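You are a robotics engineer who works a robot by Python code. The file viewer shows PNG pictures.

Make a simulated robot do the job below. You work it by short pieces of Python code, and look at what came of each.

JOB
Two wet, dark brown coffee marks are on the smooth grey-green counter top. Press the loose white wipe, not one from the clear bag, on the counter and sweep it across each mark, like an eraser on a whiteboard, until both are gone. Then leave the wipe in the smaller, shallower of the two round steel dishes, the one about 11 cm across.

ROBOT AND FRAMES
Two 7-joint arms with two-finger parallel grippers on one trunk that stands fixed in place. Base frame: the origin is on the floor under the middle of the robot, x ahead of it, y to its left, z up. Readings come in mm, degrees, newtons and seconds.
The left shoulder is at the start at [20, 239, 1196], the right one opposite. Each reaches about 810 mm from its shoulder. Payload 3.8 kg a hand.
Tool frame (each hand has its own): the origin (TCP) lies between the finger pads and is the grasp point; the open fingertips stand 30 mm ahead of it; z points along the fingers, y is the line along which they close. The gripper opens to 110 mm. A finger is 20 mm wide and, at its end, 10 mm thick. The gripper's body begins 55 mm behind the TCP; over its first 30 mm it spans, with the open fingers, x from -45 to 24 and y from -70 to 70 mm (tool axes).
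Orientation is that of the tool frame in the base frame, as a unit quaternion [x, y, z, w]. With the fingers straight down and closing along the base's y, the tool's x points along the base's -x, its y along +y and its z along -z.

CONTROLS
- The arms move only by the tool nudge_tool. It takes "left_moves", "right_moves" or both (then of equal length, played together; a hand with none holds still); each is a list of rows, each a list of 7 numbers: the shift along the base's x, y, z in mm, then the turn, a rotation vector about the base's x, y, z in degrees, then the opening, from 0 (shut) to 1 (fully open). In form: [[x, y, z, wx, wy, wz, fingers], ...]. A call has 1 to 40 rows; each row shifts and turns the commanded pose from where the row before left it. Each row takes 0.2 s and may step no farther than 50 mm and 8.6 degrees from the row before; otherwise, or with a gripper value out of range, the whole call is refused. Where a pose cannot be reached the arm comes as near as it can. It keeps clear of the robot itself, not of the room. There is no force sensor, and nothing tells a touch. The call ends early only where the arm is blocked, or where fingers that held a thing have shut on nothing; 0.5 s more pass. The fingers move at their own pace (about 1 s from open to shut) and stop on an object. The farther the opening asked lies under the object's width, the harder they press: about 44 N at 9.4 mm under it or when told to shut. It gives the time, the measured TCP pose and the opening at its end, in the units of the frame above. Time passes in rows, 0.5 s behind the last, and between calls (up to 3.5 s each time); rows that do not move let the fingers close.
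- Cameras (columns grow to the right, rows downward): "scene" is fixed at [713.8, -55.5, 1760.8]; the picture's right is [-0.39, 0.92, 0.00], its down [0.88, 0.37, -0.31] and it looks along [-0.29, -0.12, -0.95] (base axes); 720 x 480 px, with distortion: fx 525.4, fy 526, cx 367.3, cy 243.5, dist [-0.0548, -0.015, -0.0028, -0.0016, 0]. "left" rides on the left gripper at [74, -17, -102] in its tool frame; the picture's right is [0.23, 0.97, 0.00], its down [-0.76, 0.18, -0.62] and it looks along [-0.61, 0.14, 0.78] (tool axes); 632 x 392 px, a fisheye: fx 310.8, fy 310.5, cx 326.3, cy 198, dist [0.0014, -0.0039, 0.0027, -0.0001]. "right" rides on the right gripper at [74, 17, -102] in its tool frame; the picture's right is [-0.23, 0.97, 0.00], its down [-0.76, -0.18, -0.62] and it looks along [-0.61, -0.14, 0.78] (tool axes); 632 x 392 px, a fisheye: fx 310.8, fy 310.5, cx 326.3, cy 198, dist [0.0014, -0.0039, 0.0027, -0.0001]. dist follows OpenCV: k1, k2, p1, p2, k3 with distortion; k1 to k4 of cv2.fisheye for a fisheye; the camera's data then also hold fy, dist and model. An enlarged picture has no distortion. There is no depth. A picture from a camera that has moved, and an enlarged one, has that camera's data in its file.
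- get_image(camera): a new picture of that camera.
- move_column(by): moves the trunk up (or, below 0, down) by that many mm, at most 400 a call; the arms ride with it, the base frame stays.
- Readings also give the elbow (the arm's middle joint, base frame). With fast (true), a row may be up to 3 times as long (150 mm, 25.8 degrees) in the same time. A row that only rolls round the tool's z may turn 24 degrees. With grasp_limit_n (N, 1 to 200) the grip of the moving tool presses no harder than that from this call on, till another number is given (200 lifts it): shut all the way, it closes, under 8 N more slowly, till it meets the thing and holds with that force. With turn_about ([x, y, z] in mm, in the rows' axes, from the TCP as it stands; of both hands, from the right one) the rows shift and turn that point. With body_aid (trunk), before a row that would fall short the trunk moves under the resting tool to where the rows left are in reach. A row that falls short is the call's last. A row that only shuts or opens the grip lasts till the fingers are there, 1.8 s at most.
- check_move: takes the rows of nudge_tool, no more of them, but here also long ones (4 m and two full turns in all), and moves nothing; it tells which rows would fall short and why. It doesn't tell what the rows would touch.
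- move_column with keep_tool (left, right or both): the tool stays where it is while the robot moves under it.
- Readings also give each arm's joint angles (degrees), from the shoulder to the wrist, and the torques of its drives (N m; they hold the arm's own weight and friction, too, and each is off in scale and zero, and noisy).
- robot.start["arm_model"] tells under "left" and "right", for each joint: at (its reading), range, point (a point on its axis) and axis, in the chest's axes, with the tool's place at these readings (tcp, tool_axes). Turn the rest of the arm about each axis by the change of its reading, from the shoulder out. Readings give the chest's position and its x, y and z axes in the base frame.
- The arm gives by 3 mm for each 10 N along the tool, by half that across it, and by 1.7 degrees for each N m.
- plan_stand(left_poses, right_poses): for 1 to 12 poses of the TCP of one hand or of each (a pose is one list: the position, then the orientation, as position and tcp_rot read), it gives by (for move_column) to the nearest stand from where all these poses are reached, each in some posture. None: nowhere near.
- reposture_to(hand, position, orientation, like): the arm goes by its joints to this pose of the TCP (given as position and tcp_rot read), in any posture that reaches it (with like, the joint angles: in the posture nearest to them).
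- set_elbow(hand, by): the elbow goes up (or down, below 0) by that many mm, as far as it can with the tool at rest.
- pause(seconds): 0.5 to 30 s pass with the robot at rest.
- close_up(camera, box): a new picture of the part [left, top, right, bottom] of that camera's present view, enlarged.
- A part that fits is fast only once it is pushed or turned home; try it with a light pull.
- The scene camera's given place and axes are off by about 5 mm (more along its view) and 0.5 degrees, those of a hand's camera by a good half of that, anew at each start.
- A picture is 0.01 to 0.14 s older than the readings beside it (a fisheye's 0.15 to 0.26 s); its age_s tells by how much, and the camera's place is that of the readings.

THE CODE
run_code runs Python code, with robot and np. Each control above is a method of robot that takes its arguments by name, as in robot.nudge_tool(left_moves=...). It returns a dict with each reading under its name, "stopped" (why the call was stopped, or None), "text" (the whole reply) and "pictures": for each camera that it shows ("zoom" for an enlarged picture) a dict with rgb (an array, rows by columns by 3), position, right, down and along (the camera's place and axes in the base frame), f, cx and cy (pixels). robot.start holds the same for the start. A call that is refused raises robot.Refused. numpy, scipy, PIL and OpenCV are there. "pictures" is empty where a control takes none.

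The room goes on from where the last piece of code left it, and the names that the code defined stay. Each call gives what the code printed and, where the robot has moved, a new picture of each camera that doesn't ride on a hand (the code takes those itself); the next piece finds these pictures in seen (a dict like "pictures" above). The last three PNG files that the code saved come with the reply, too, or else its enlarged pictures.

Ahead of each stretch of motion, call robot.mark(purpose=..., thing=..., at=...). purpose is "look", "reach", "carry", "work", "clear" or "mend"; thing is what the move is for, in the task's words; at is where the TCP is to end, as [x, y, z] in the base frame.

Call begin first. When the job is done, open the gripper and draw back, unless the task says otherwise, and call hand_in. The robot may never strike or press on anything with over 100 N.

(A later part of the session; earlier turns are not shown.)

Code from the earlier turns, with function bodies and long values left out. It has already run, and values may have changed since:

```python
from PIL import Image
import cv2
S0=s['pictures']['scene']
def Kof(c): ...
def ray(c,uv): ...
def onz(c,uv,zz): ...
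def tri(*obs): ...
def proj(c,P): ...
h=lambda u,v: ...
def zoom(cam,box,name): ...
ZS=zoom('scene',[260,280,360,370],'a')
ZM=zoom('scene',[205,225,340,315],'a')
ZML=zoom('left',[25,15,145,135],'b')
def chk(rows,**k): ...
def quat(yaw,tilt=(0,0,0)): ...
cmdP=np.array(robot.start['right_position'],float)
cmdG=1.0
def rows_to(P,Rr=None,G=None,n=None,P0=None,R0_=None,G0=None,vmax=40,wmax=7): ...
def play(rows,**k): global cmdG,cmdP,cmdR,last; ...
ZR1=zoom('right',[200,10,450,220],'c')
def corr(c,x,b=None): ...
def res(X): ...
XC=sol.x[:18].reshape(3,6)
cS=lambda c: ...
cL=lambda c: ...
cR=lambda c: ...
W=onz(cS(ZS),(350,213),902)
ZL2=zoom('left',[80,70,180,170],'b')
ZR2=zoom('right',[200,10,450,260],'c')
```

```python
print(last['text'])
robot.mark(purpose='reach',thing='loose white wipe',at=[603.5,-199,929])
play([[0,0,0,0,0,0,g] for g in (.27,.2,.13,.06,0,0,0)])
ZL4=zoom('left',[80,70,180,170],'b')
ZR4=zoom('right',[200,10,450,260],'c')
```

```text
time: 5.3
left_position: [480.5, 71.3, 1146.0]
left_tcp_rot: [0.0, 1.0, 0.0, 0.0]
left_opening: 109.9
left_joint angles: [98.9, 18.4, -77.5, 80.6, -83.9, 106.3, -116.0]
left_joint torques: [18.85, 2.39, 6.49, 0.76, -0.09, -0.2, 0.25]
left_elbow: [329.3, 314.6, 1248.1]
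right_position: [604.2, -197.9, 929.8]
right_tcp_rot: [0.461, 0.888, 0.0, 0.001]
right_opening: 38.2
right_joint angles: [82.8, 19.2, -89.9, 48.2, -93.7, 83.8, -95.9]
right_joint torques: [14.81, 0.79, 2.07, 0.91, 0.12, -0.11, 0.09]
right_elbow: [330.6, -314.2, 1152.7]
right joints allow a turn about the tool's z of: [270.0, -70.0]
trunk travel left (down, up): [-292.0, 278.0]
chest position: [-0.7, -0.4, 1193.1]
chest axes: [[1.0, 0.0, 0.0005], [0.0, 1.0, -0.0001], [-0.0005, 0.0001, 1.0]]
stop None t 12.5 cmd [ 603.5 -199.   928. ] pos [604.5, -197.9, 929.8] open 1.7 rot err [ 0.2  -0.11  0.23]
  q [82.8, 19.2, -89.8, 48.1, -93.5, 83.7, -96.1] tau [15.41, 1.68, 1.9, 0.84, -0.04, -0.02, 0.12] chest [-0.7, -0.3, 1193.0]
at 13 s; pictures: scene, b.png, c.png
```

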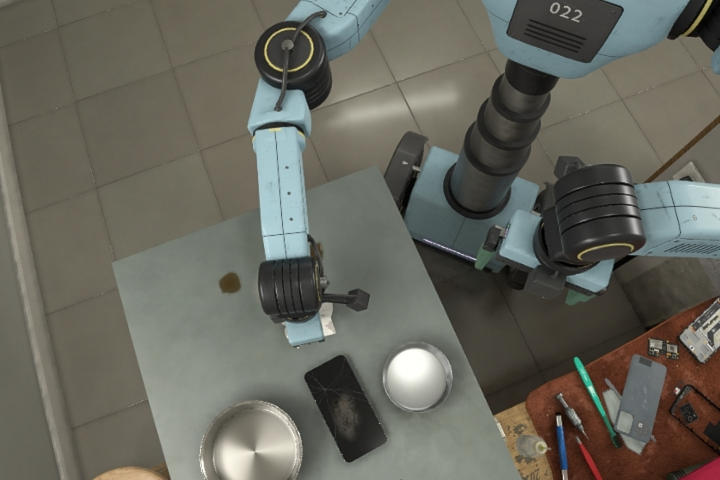

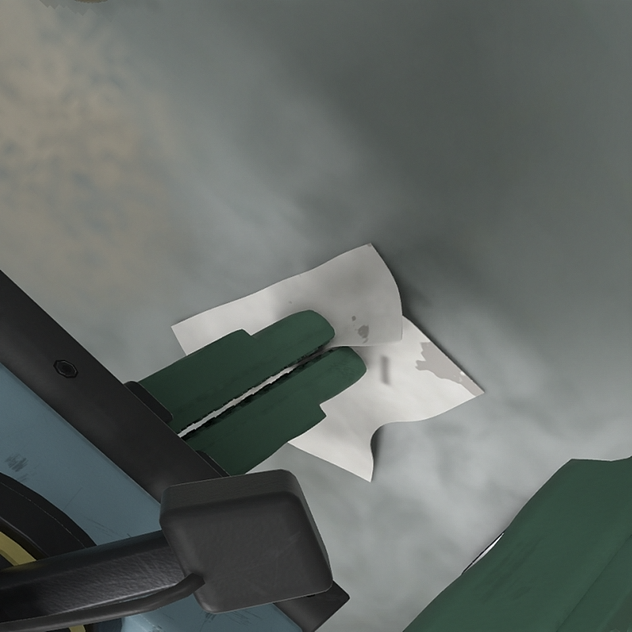

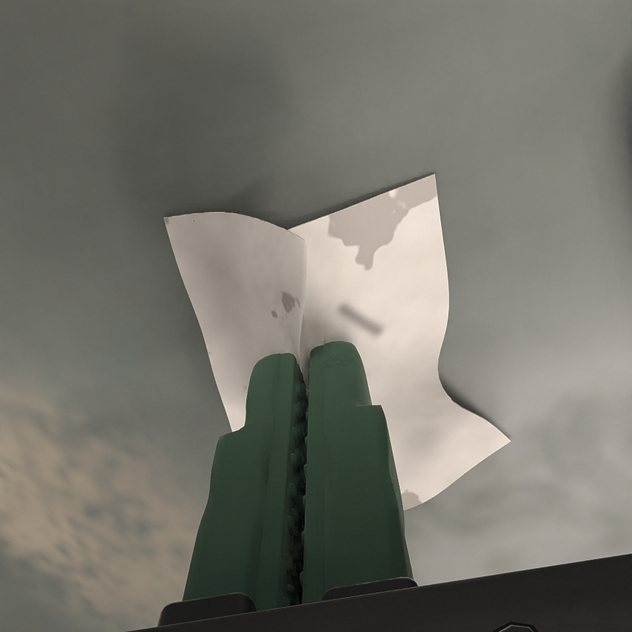

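```python
M1=np.array([493.3,-237.2]);M2=np.array([599.0,-345.6])
ey=np.array([np.sin(np.radians(55)),np.cos(np.radians(55))]);ex=np.array([-ey[1],ey[0]])
def path_rows(pts,G=0.):
    pts=[cmdP]+[np.array(p,float) for p in pts]
    return [[*(b-a),0,0,0,G] for a,b in zip(pts[:-1],pts[1:])]
def seg(a,b,n,lift=0,ease=True):
    t=np.linspace(0,1,n+1)[1:];u=3*t**2-2*t**3 if ease else t
    return [np.array(a)+(np.array(b)-np.array(a))*ui+[0,0,lift*np.sin(np.pi*ti)] for ui,ti in zip(u,t)]
ZP=927.0
a=np.r_[M1+45*ey,ZP];b=np.r_[M1-48*ey,ZP]
robot.mark(purpose='carry',thing='loose white wipe',at=a.tolist())
play(path_rows(seg(cmdP,a,6,lift=10)))
robot.mark(purpose='work',thing='nearer coffee mark',at=b.tolist())
play(path_rows(seg(cmdP,b,9)))
ZL5=zoom('left',[45,5,165,125],'b')
R5=robot.get_image(camera='right')['pictures']['right']
Image.fromarray(R5['rgb']).resize((1264,784),Image.LANCZOS).save('right.png')
```

```text
stop None t 14.2 cmd [ 530.2 -211.4  927. ] pos [531.2, -211.0, 931.6] open 1.8 rot err [ 0.15 -0.21  0.08]
  q [82.7, 34.6, -91.8, 78.7, -94.8, 82.7, -80.6] tau [12.71, 1.72, 2.28, 1.13, 0.38, 0.16, 0.12] chest [0.0, -0.4, 1197.0]
stop None t 16.3 cmd [ 454.  -264.7  927. ] pos [456.7, -263.2, 930.1] open 1.8 rot err [ 0.25 -0.26  0.08]
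  q [81.8, 51.1, -92.1, 100.4, -96.7, 82.2, -75.3] tau [9.75, 2.54, 2.35, 1.28, 0.23, 0.16, 0.1] chest [0.0, -0.2, 1196.8]
at 16 s; pictures: scene, b.png, right.png
```

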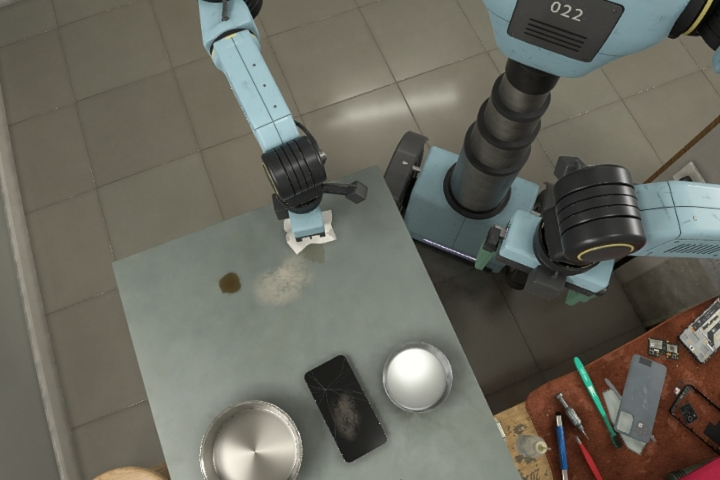

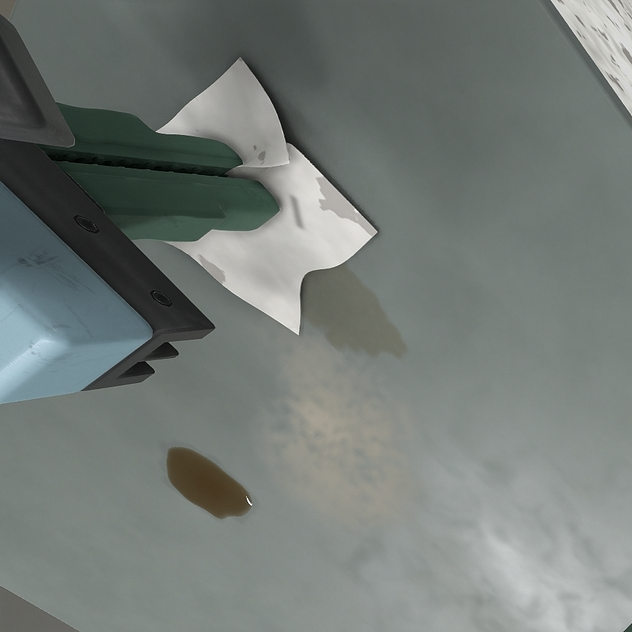

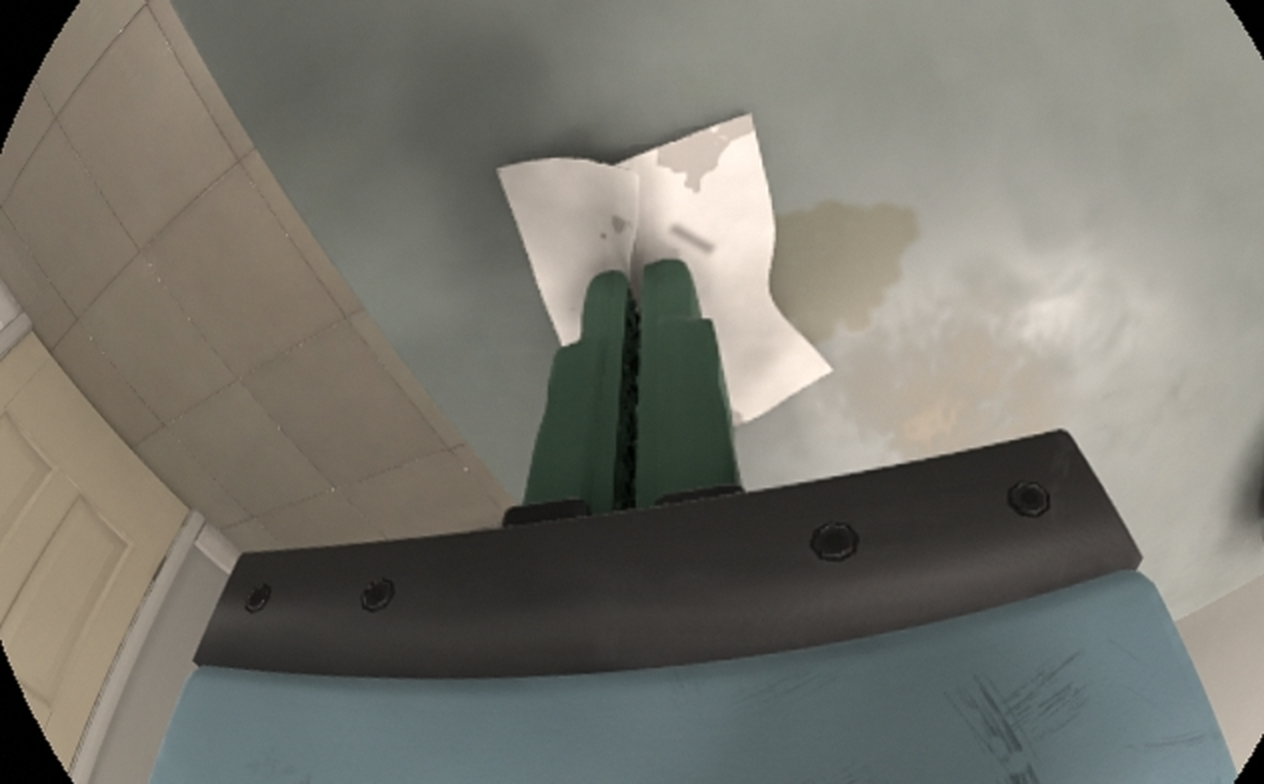

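```python
ZP=926.5
a=np.r_[M1+42*ey,ZP];b=np.r_[M1-58*ey,ZP]
robot.mark(purpose='work',thing='nearer coffee mark',at=b.tolist())
play(path_rows(seg(cmdP,a,8)+seg(a,b,9)))
def ortho(c,cen,half=90,sc=4,zz=899):
    n=int(2*half*sc);g=(np.arange(n)-n/2)/sc
    Y,X=np.meshgrid(cen[1]+g,cen[0]+g)  # rows: +x down, columns: +y right
    V=np.stack([X,Y,np.full_like(X,zz)],-1).reshape(-1,3)-c['position']
    q=np.stack([V@c['right'],V@c['down'],V@c['along']],-1).reshape(-1,1,3)
    if c.get('model')=='fisheye': uv=cv2.fisheye.projectPoints(q,np.zeros(3),np.zeros(3),Kof(c),np.array(c['dist'],float))[0]
    else: uv=cv2.projectPoints(q,np.zeros(3),np.zeros(3),Kof(c),np.array(c.get('dist',np.zeros(5)),float))[0]
    uv=uv.reshape(n,n,2).astype(np.float32)
    return cv2.remap(c['rgb'],uv[...,0],uv[...,1],cv2.INTER_LINEAR)
ZS6=zoom('scene',[260,205,380,285],'a')
ZL6=zoom('left',[45,5,145,105],'b')
R6=robot.get_image(camera='right')['pictures']['right']
Image.fromarray(R6['rgb']).resize((1264,784),Image.LANCZOS).save('right.png')
```

```text
stop None t 20.0 cmd [ 445.8 -270.5  926.5] pos [447.8, -268.6, 931.2] open 1.8 rot err [ 0.15 -0.21  0.08]
  q [81.0, 52.8, -91.2, 102.4, -97.3, 82.7, -74.9] tau [9.38, 2.34, 2.31, 1.15, 0.26, 0.2, 0.14] chest [0.0, -0.3, 1196.8]
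at 20 s; pictures: scene, a.png, b.png, right.png
```

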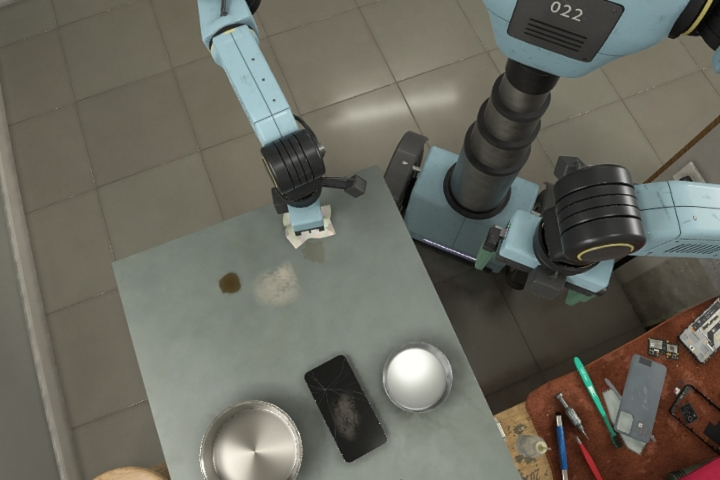

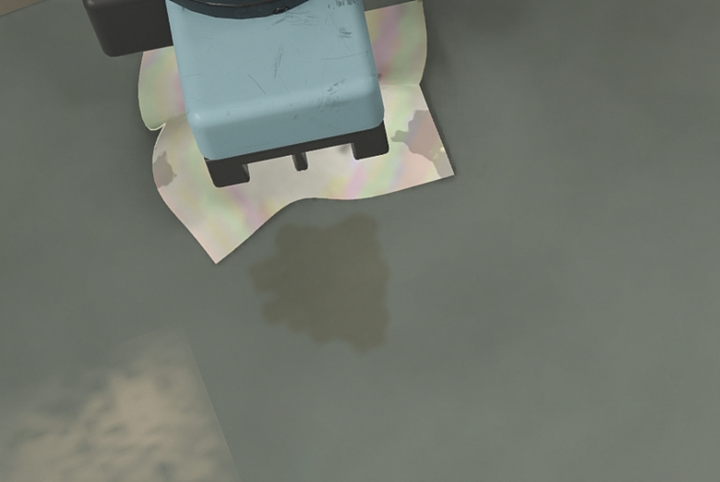

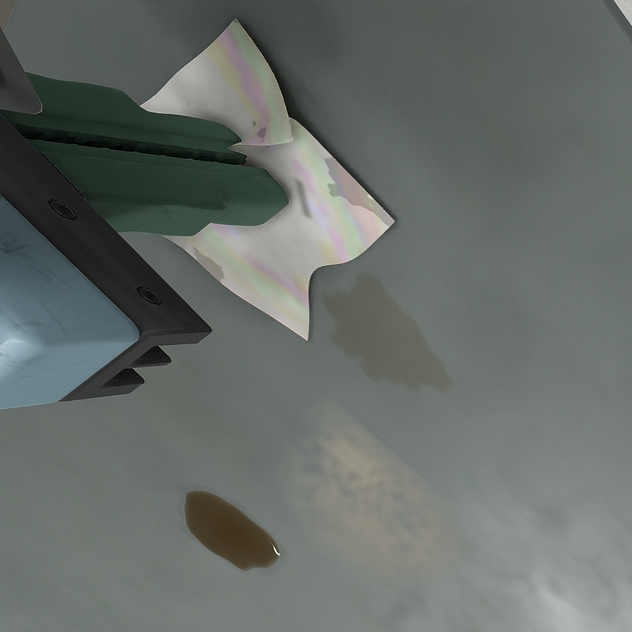

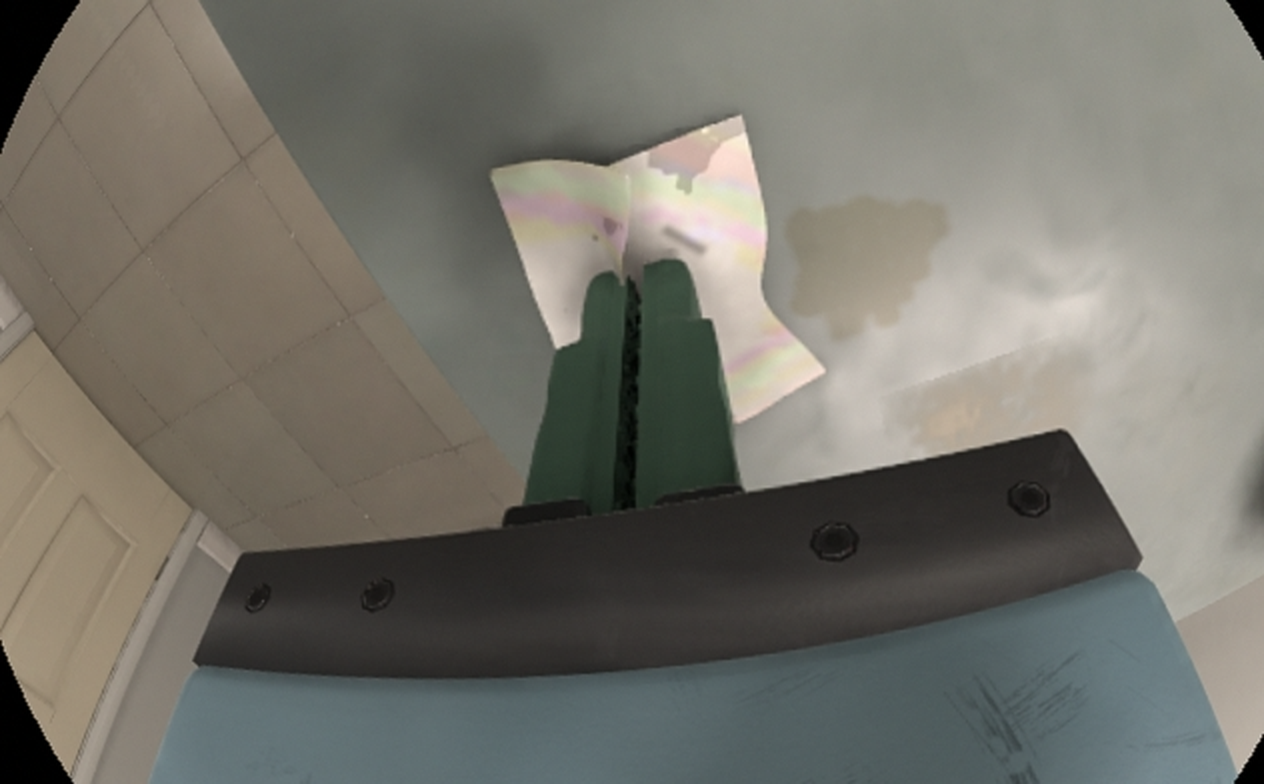

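```python
ims=[ortho(cL(ZML) ,M1,60),ortho(cL(ZL5),M1,60),ortho(cL(ZL6),M1,60)]
ims2=[ortho(cS(ZM),M1,60),ortho(cR(R5),M1,60),ortho(cS(ZS6),M1,60)]
Image.fromarray(np.vstack([np.hstack(ims),np.hstack(ims2)])).save('a.png')
def samp(c,xy,r=4):
    return ortho(c,xy,r,3).reshape(-1,3).mean(0)
for n,c in (('L0',cL(ZML)),('L5',cL(ZL5)),('L6',cL(ZL6)),('S0',cS(ZM)),('S6',cS(ZS6)),('R5',cR(R5)),('R6',cR(R6))):
    i=samp(c,M1+5*ey);o=samp(c,M1+5*ey+27*ex);print(n,i.round(1),o.round(1),(i/o).round(3))
```

```text
L0 [62.8 47.6 25.4] [113.  120.1 116.3] [0.556 0.396 0.218]
L5 [106.8 109.1  97.7] [118.3 125.8 122.2] [0.903 0.867 0.8  ]
L6 [ 99.9 102.6  92.6] [108.4 115.4 111.9] [0.921 0.889 0.828]
S0 [64.3 50.  26.7] [112.6 118.1 108.9] [0.571 0.423 0.245]
S6 [ 99.9 101.7  87.4] [109.4 115.5 106.6] [0.913 0.881 0.82 ]
R5 [157.2 148.9 130.1] [153.4 152.5 143.6] [1.024 0.976 0.906]
R6 [158.8 150.8 134.1] [149.9 148.6 140.2] [1.06  1.015 0.956]
at 20 s; pictures: a.png
```

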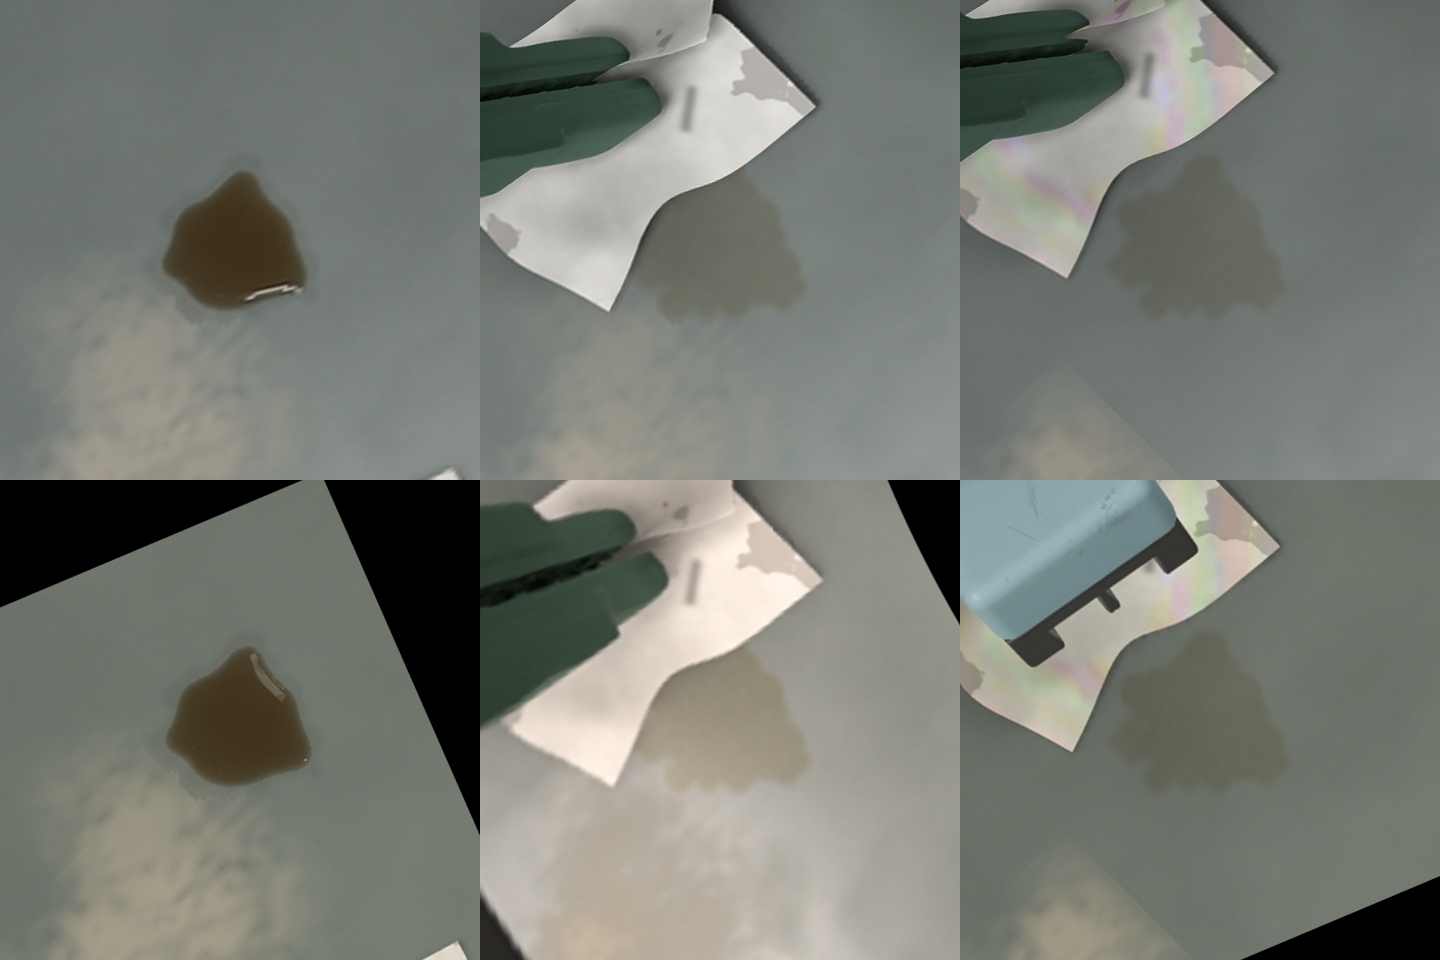

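```python
ZP=924.0
a=np.r_[M1+35*ey,ZP];b1=np.r_[M1-35*ey,ZP];b=np.r_[M1-58*ey,ZP]
robot.mark(purpose='work',thing='nearer coffee mark',at=b.tolist())
p=seg(cmdP,a,7)
for q in p: q[2]=ZP
play(path_rows(p+seg(a,b1,5)+seg(b1,a,5)+seg(a,b,7)))
ZS7=zoom('scene',[260,205,380,285],'a')
ZL7=zoom('left',[45,5,145,105],'b')
R7=robot.get_image(camera='right')['pictures']['right']
Image.fromarray(R7['rgb']).resize((1264,784),Image.LANCZOS).save('right.png')
for n,c in (('L7',cL(ZL7)),('S7',cS(ZS7))):
    i=samp(c,M1+5*ey);o=samp(c,M1+5*ey+27*ex);print(n,i.round(1),o.round(1),(i/o).round(3))
```

```text
stop None t 25.3 cmd [ 445.8 -270.5  924. ] pos [448.3, -268.0, 930.7] open 1.8 rot err [ 0.3  -0.42  0.08]
  q [80.9, 52.5, -91.1, 102.2, -97.3, 82.5, -74.9] tau [6.24, 2.15, 0.48, 0.77, 0.15, 0.35, 0.17] chest [-0.4, 0.1, 1196.8]
L7 [113.8 118.3 109.4] [121.4 129.1 125.3] [0.938 0.916 0.873]
S7 [101.4 104.6  91.6] [109.7 115.7 106.8] [0.925 0.904 0.858]
at 25 s; pictures: scene, a.png, b.png, right.png
```

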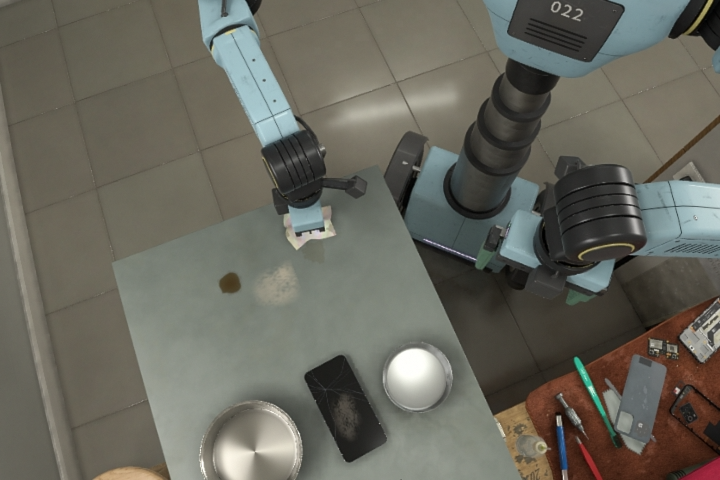

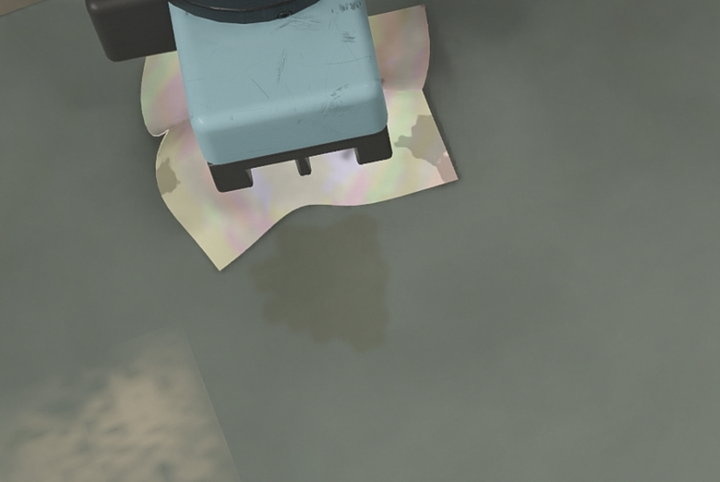

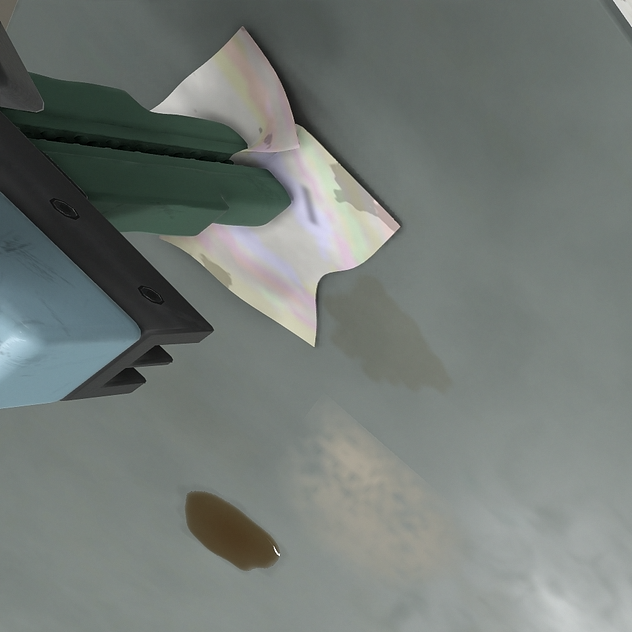

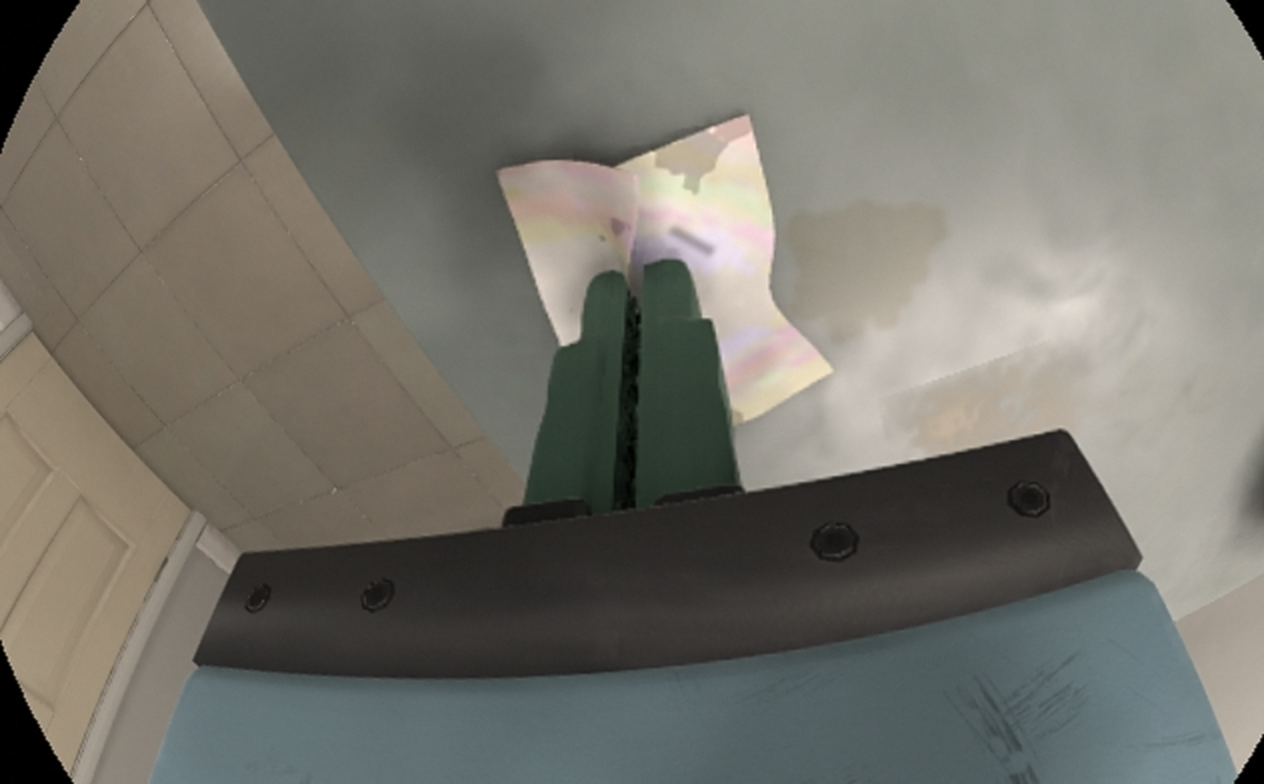

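```python
robot.mark(purpose='work',thing='nearer coffee mark',at=b.tolist())
a=np.r_[M1+36*ey,ZP];b1=np.r_[M1-36*ey,ZP]
p=seg(cmdP,a,4)
for i in range(4): p+=seg(a,b1,4)+seg(b1,a,4)
p+=seg(a,b,4)
play(path_rows(p))
ZS8=zoom('scene',[260,205,380,285],'a')
ZL8=zoom('left',[45,5,145,105],'b')
R8=robot.get_image(camera='right')['pictures']['right']
Image.fromarray(R8['rgb']).resize((1264,784),Image.LANCZOS).save('right.png')
for n,c in (('L8',cL(ZL8)),('S8',cS(ZS8))):
    i=samp(c,M1+5*ey);o=samp(c,M1+5*ey+27*ex);print(n,i.round(1),o.round(1),(i/o).round(3))
```

```text
stop None t 33.7 cmd [ 445.8 -270.5  924. ] pos [447.9, -267.0, 930.1] open 1.8 rot err [ 0.3  -0.42  0.08]
  q [82.4, 52.7, -92.9, 102.7, -96.6, 81.8, -74.5] tau [7.07, 1.92, 0.88, 0.82, 0.34, 0.33, 0.09] chest [-1.3, 0.9, 1193.6]
L8 [112.3 118.  112. ] [116.4 123.8 120. ] [0.965 0.953 0.933]
S8 [104.3 108.6  98. ] [109.4 115.5 106.6] [0.953 0.941 0.92 ]
at 34 s; pictures: scene, a.png, b.png, right.png
```

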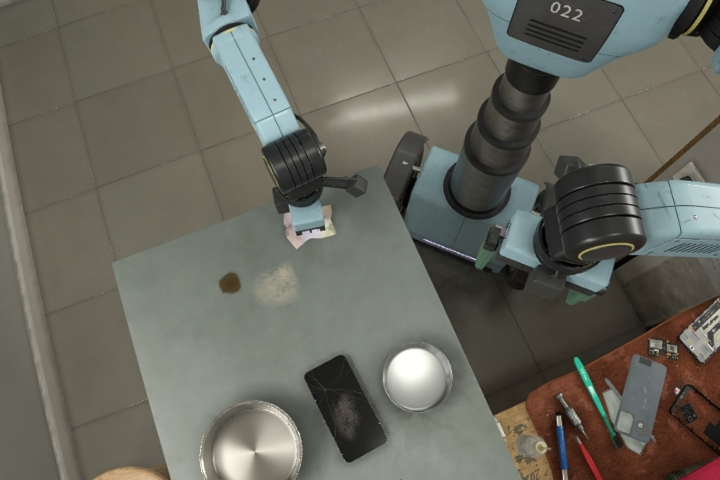

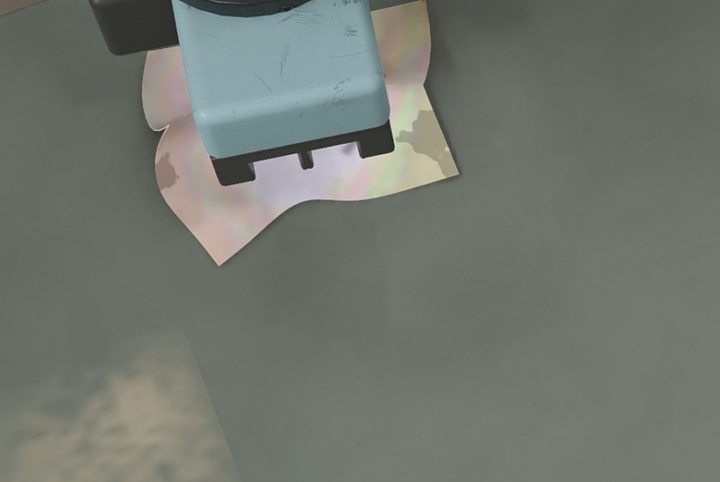

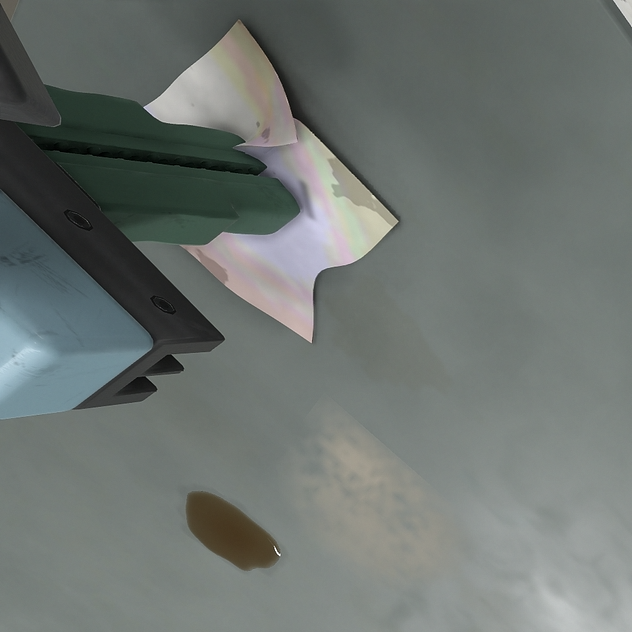

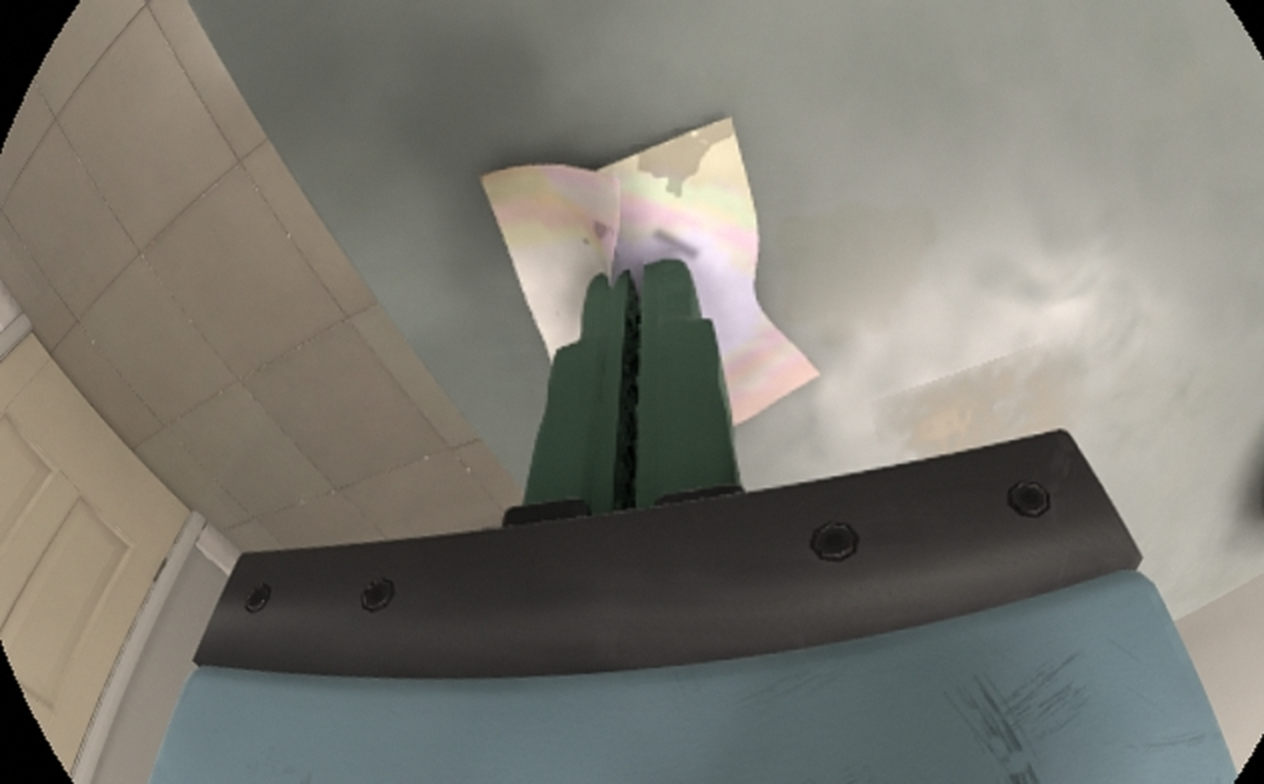

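```python
robot.mark(purpose='work',thing='nearer coffee mark',at=b.tolist())
p=seg(cmdP,a,4)
for i in range(4): p+=seg(a,b1,4)+seg(b1,a,4)
p+=seg(a,b,4)
play(path_rows(p))
ZS9=zoom('scene',[260,205,380,285],'a')
ZL9=zoom('left',[45,5,145,105],'b')
def chroma(c,cen,half=60):
    im=cv2.GaussianBlur(ortho(c,cen,half,3).astype(float),(0,0),2)+1
    r=im[...,2]/im[...,0];r=r/np.median(r[im.sum(-1)>60])
    return np.clip(128+(r-1)*2000,0,255).astype(np.uint8)
for n,c in (('L9',cL(ZL9)),('S9',cS(ZS9))):
    i=samp(c,M1+5*ey);o=samp(c,M1+5*ey+27*ex);print(n,i.round(1),o.round(1),(i/o).round(3))
Image.fromarray(np.vstack([np.hstack([chroma(cL(c),M1) for c in (ZL7,ZL8,ZL9)]),np.hstack([chroma(cS(c),M1) for c in (ZS7,ZS8,ZS9)])])).save('c.png')
```

```text
stop None t 42.2 cmd [ 445.8 -270.5  924. ] pos [447.5, -267.9, 931.7] open 1.8 rot err [ 0.4  -0.47 -0.03]
  q [81.7, 52.7, -92.1, 102.6, -96.9, 82.1, -74.6] tau [7.48, 2.11, 0.96, 0.83, 0.3, 0.35, 0.09] chest [-1.1, 1.1, 1193.8]
L9 [107.3 114.2 109.8] [109.8 116.7 113.4] [0.977 0.979 0.969]
S9 [105.5 111.4 101.9] [109.5 115.5 106.6] [0.963 0.965 0.956]
at 42 s; pictures: scene, a.png, b.png, c.png
```

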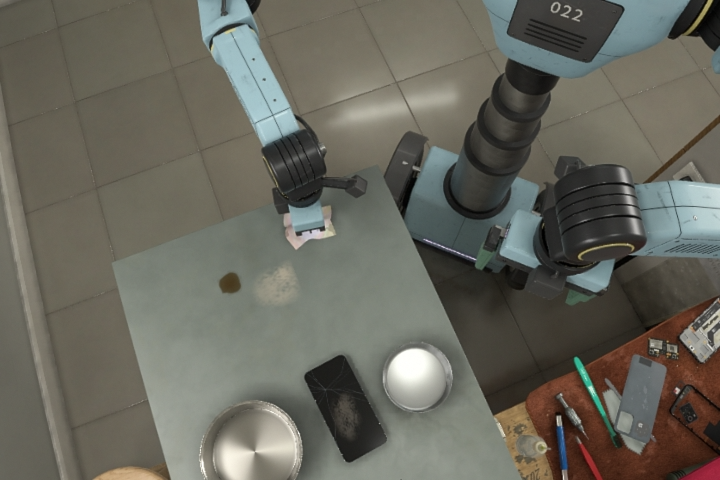

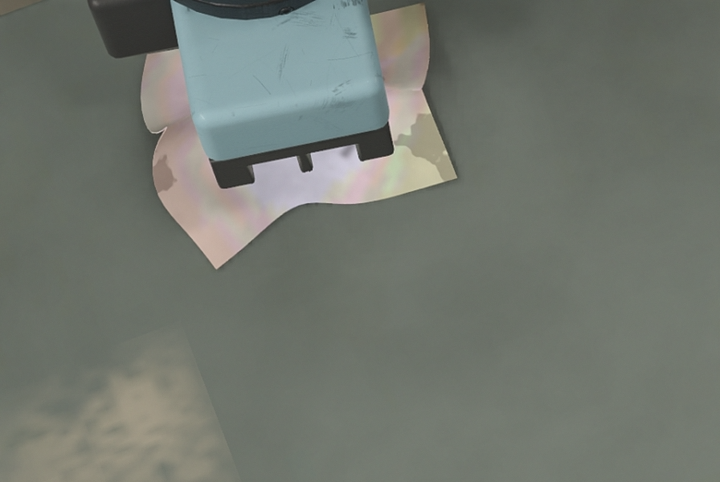

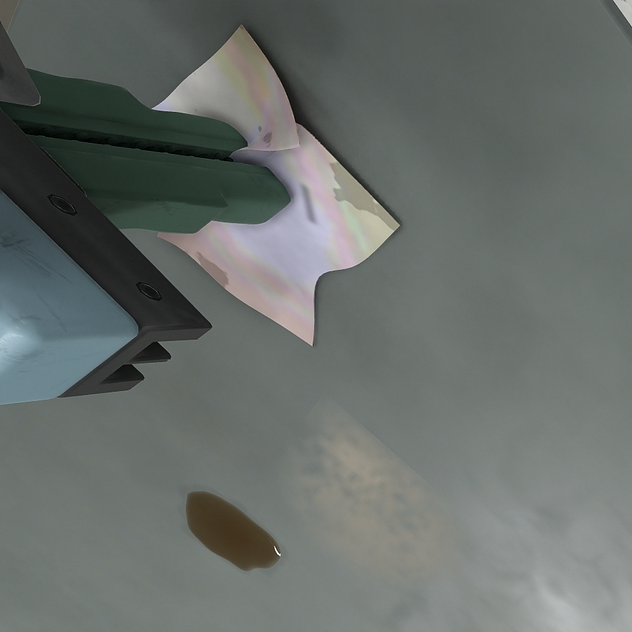

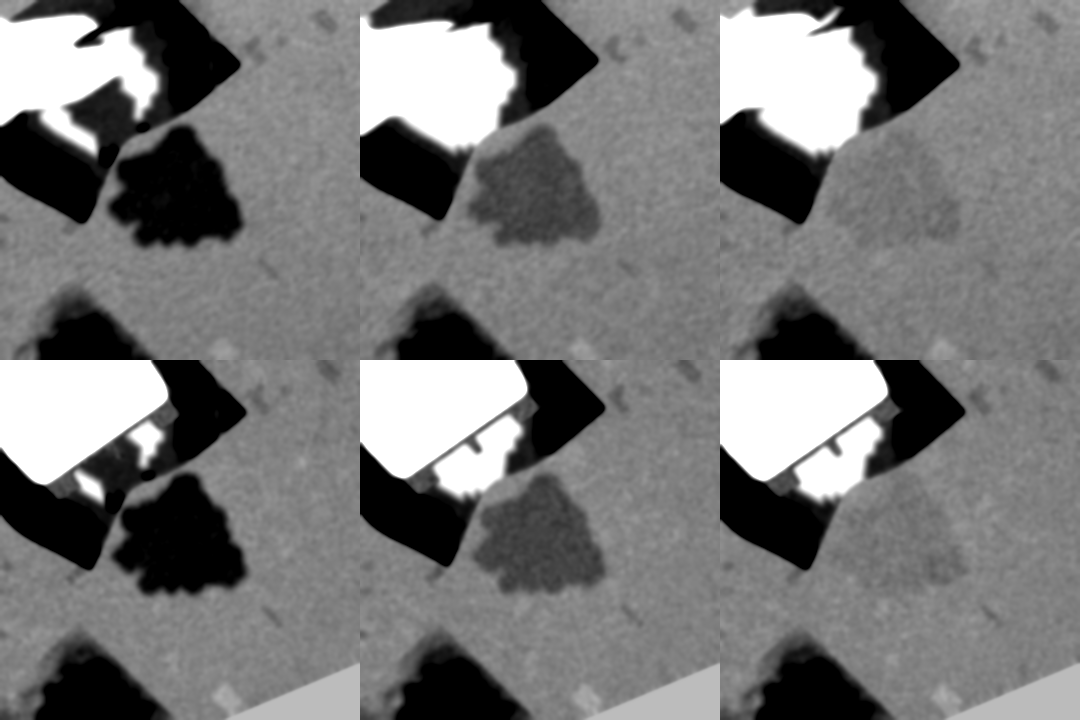

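```python
a=np.r_[M1+40*ey,ZP];b1=np.r_[M1-30*ey,ZP];b2=np.r_[M1-45*ey,ZP]
p=seg(cmdP,a,5)
for i in range(2): p+=seg(a,b1,4)+seg(b1,a,4)
p+=seg(a,b2,5)
rA=path_rows(p)
ey2=np.array([np.sin(np.radians(30)),np.cos(np.radians(30))]);ex2=np.array([-ey2[1],ey2[0]])
ZP2=924.5
s2=np.r_[M2-55*ey2,ZP2];a2=np.r_[M2+37*ey2,ZP2];c2=np.r_[M2-35*ey2,ZP2];e2=np.r_[M2-58*ey2,ZP2]
pp=[b2]+seg(b2,s2,9,lift=20);t=np.linspace(0,1,10);u=3*t**2-2*t**3
rB=[[*(pp[i+1]-pp[i]),0,0,25*(u[i+1]-u[i]),0] for i in range(9)]
pp=[s2]+seg(s2,a2,8)+seg(a2,c2,5)+seg(c2,a2,5)+seg(a2,e2,6)
rC=[[*(pp[i+1]-pp[i]),0,0,0,0] for i in range(len(pp)-1)]
fl=lambda rows:[[float(x) for x in r] for r in rows]
c=chk(fl([[*(b2-cmdP),0,0,0,0]]+rB+rC))
if 'fall short' not in c['text']:
    robot.mark(purpose='work',thing='nearer coffee mark',at=b2.tolist());play(rA)
    robot.mark(purpose='carry',thing='loose white wipe',at=s2.tolist());play(rB)
    ZS10=zoom('scene',[190,215,370,335],'a')
    ZL10=zoom('left',[25,15,145,135],'b')
    Image.fromarray(np.hstack([chroma(cL(ZL10),M1,90),chroma(cS(ZS10),M1,90)])).save('c.png')
```

```text
every row is in reach
stop None t 47.8 cmd [ 456.4 -263.   924. ] pos [458.3, -260.8, 930.7] open 1.8 rot err [ 0.4  -0.47 -0.03]
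  q [81.4, 50.5, -91.5, 100.0, -97.0, 82.3, -75.1] tau [7.45, 2.38, 1.03, 0.86, 0.27, 0.37, 0.11] chest [-0.5, 1.0, 1195.1]
stop None t 50.0 cmd [ 571.5 -393.2  924.5] pos [574.1, -392.6, 930.9] open 1.8 rot err [0.36 0.02 0.09]
  q [81.8, 41.1, -89.1, 53.2, -91.9, 82.7, -137.9] tau [9.86, 2.29, 0.68, 0.82, -0.33, -0.19, 0.17] chest [-1.4, 0.8, 1195.9]
at 50 s; pictures: scene, a.png, b.png, c.png
```

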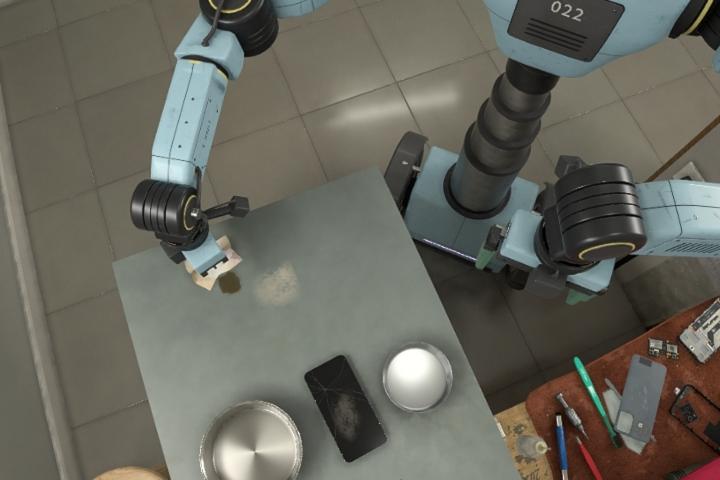

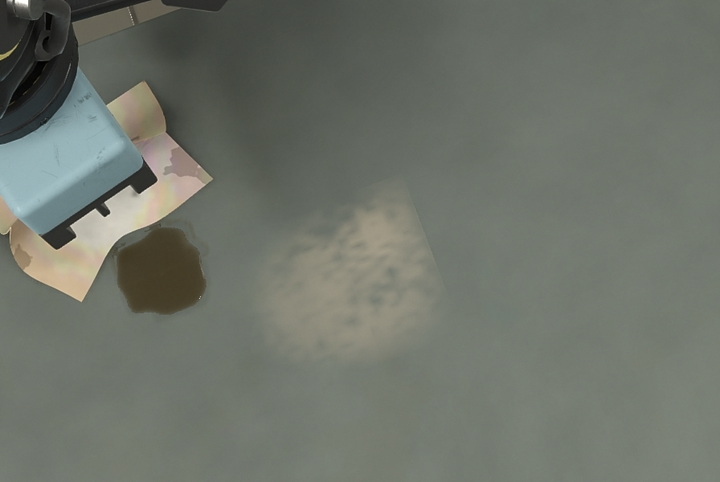

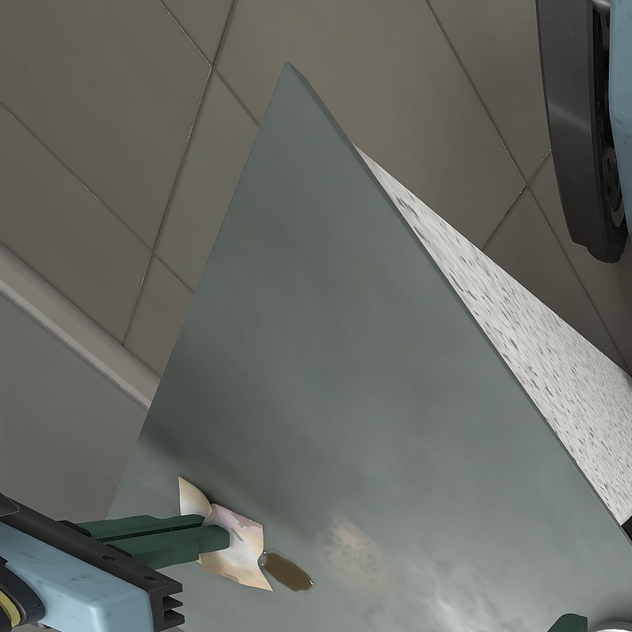

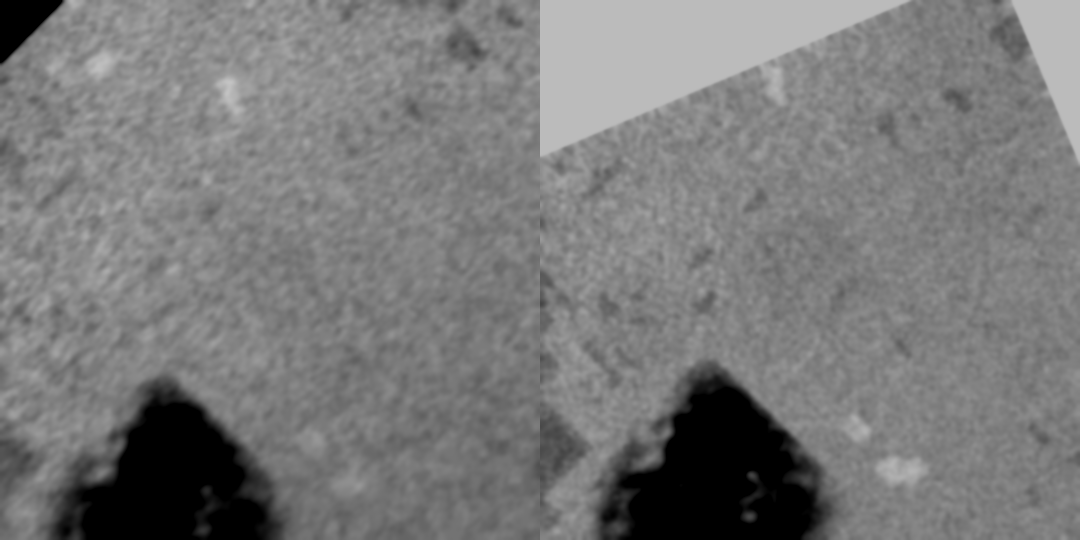

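```python
robot.mark(purpose='work',thing='farther coffee mark',at=e2.tolist())
p=seg(cmdP,a2,8)
for i in range(4): p+=seg(a2,c2,4)+seg(c2,a2,4)
play(path_rows(p))
if last['stopped'] is None and last['right_opening']>1:
    p=[]
    for i in range(4): p+=seg(a2,c2,4)+seg(c2,a2,4)
    p+=seg(a2,e2,6)
    play(path_rows(p))
ZS11=zoom('scene',[170,235,290,315],'a')
R11=robot.get_image(camera='right')['pictures']['right']
Image.fromarray(R11['rgb']).resize((1264,784),Image.LANCZOS).save('right.png')
Image.fromarray(chroma(cS(ZS11),M2,80)).save('c.png')
```

```text
stop None t 58.4 cmd [ 617.5 -313.6  924.5] pos [619.3, -313.0, 931.7] open 1.8 rot err [ 0.19 -0.17  0.09]
  q [82.5, 23.7, -89.6, 34.5, -91.6, 82.7, -139.2] tau [11.78, 1.1, 0.9, 1.42, 0.34, -0.27, 0.16] chest [-1.3, -0.5, 1198.5]
stop None t 66.4 cmd [ 570.  -395.8  924.5] pos [573.0, -394.4, 931.4] open 1.8 rot err [ 0.43 -0.59  0.09]
  q [81.3, 41.7, -88.3, 54.2, -92.5, 82.3, -137.7] tau [10.09, 2.98, 1.02, 0.78, -0.19, 0.24, 0.08] chest [-1.0, -0.2, 1198.5]
at 66 s; pictures: scene, a.png, right.png, c.png
```

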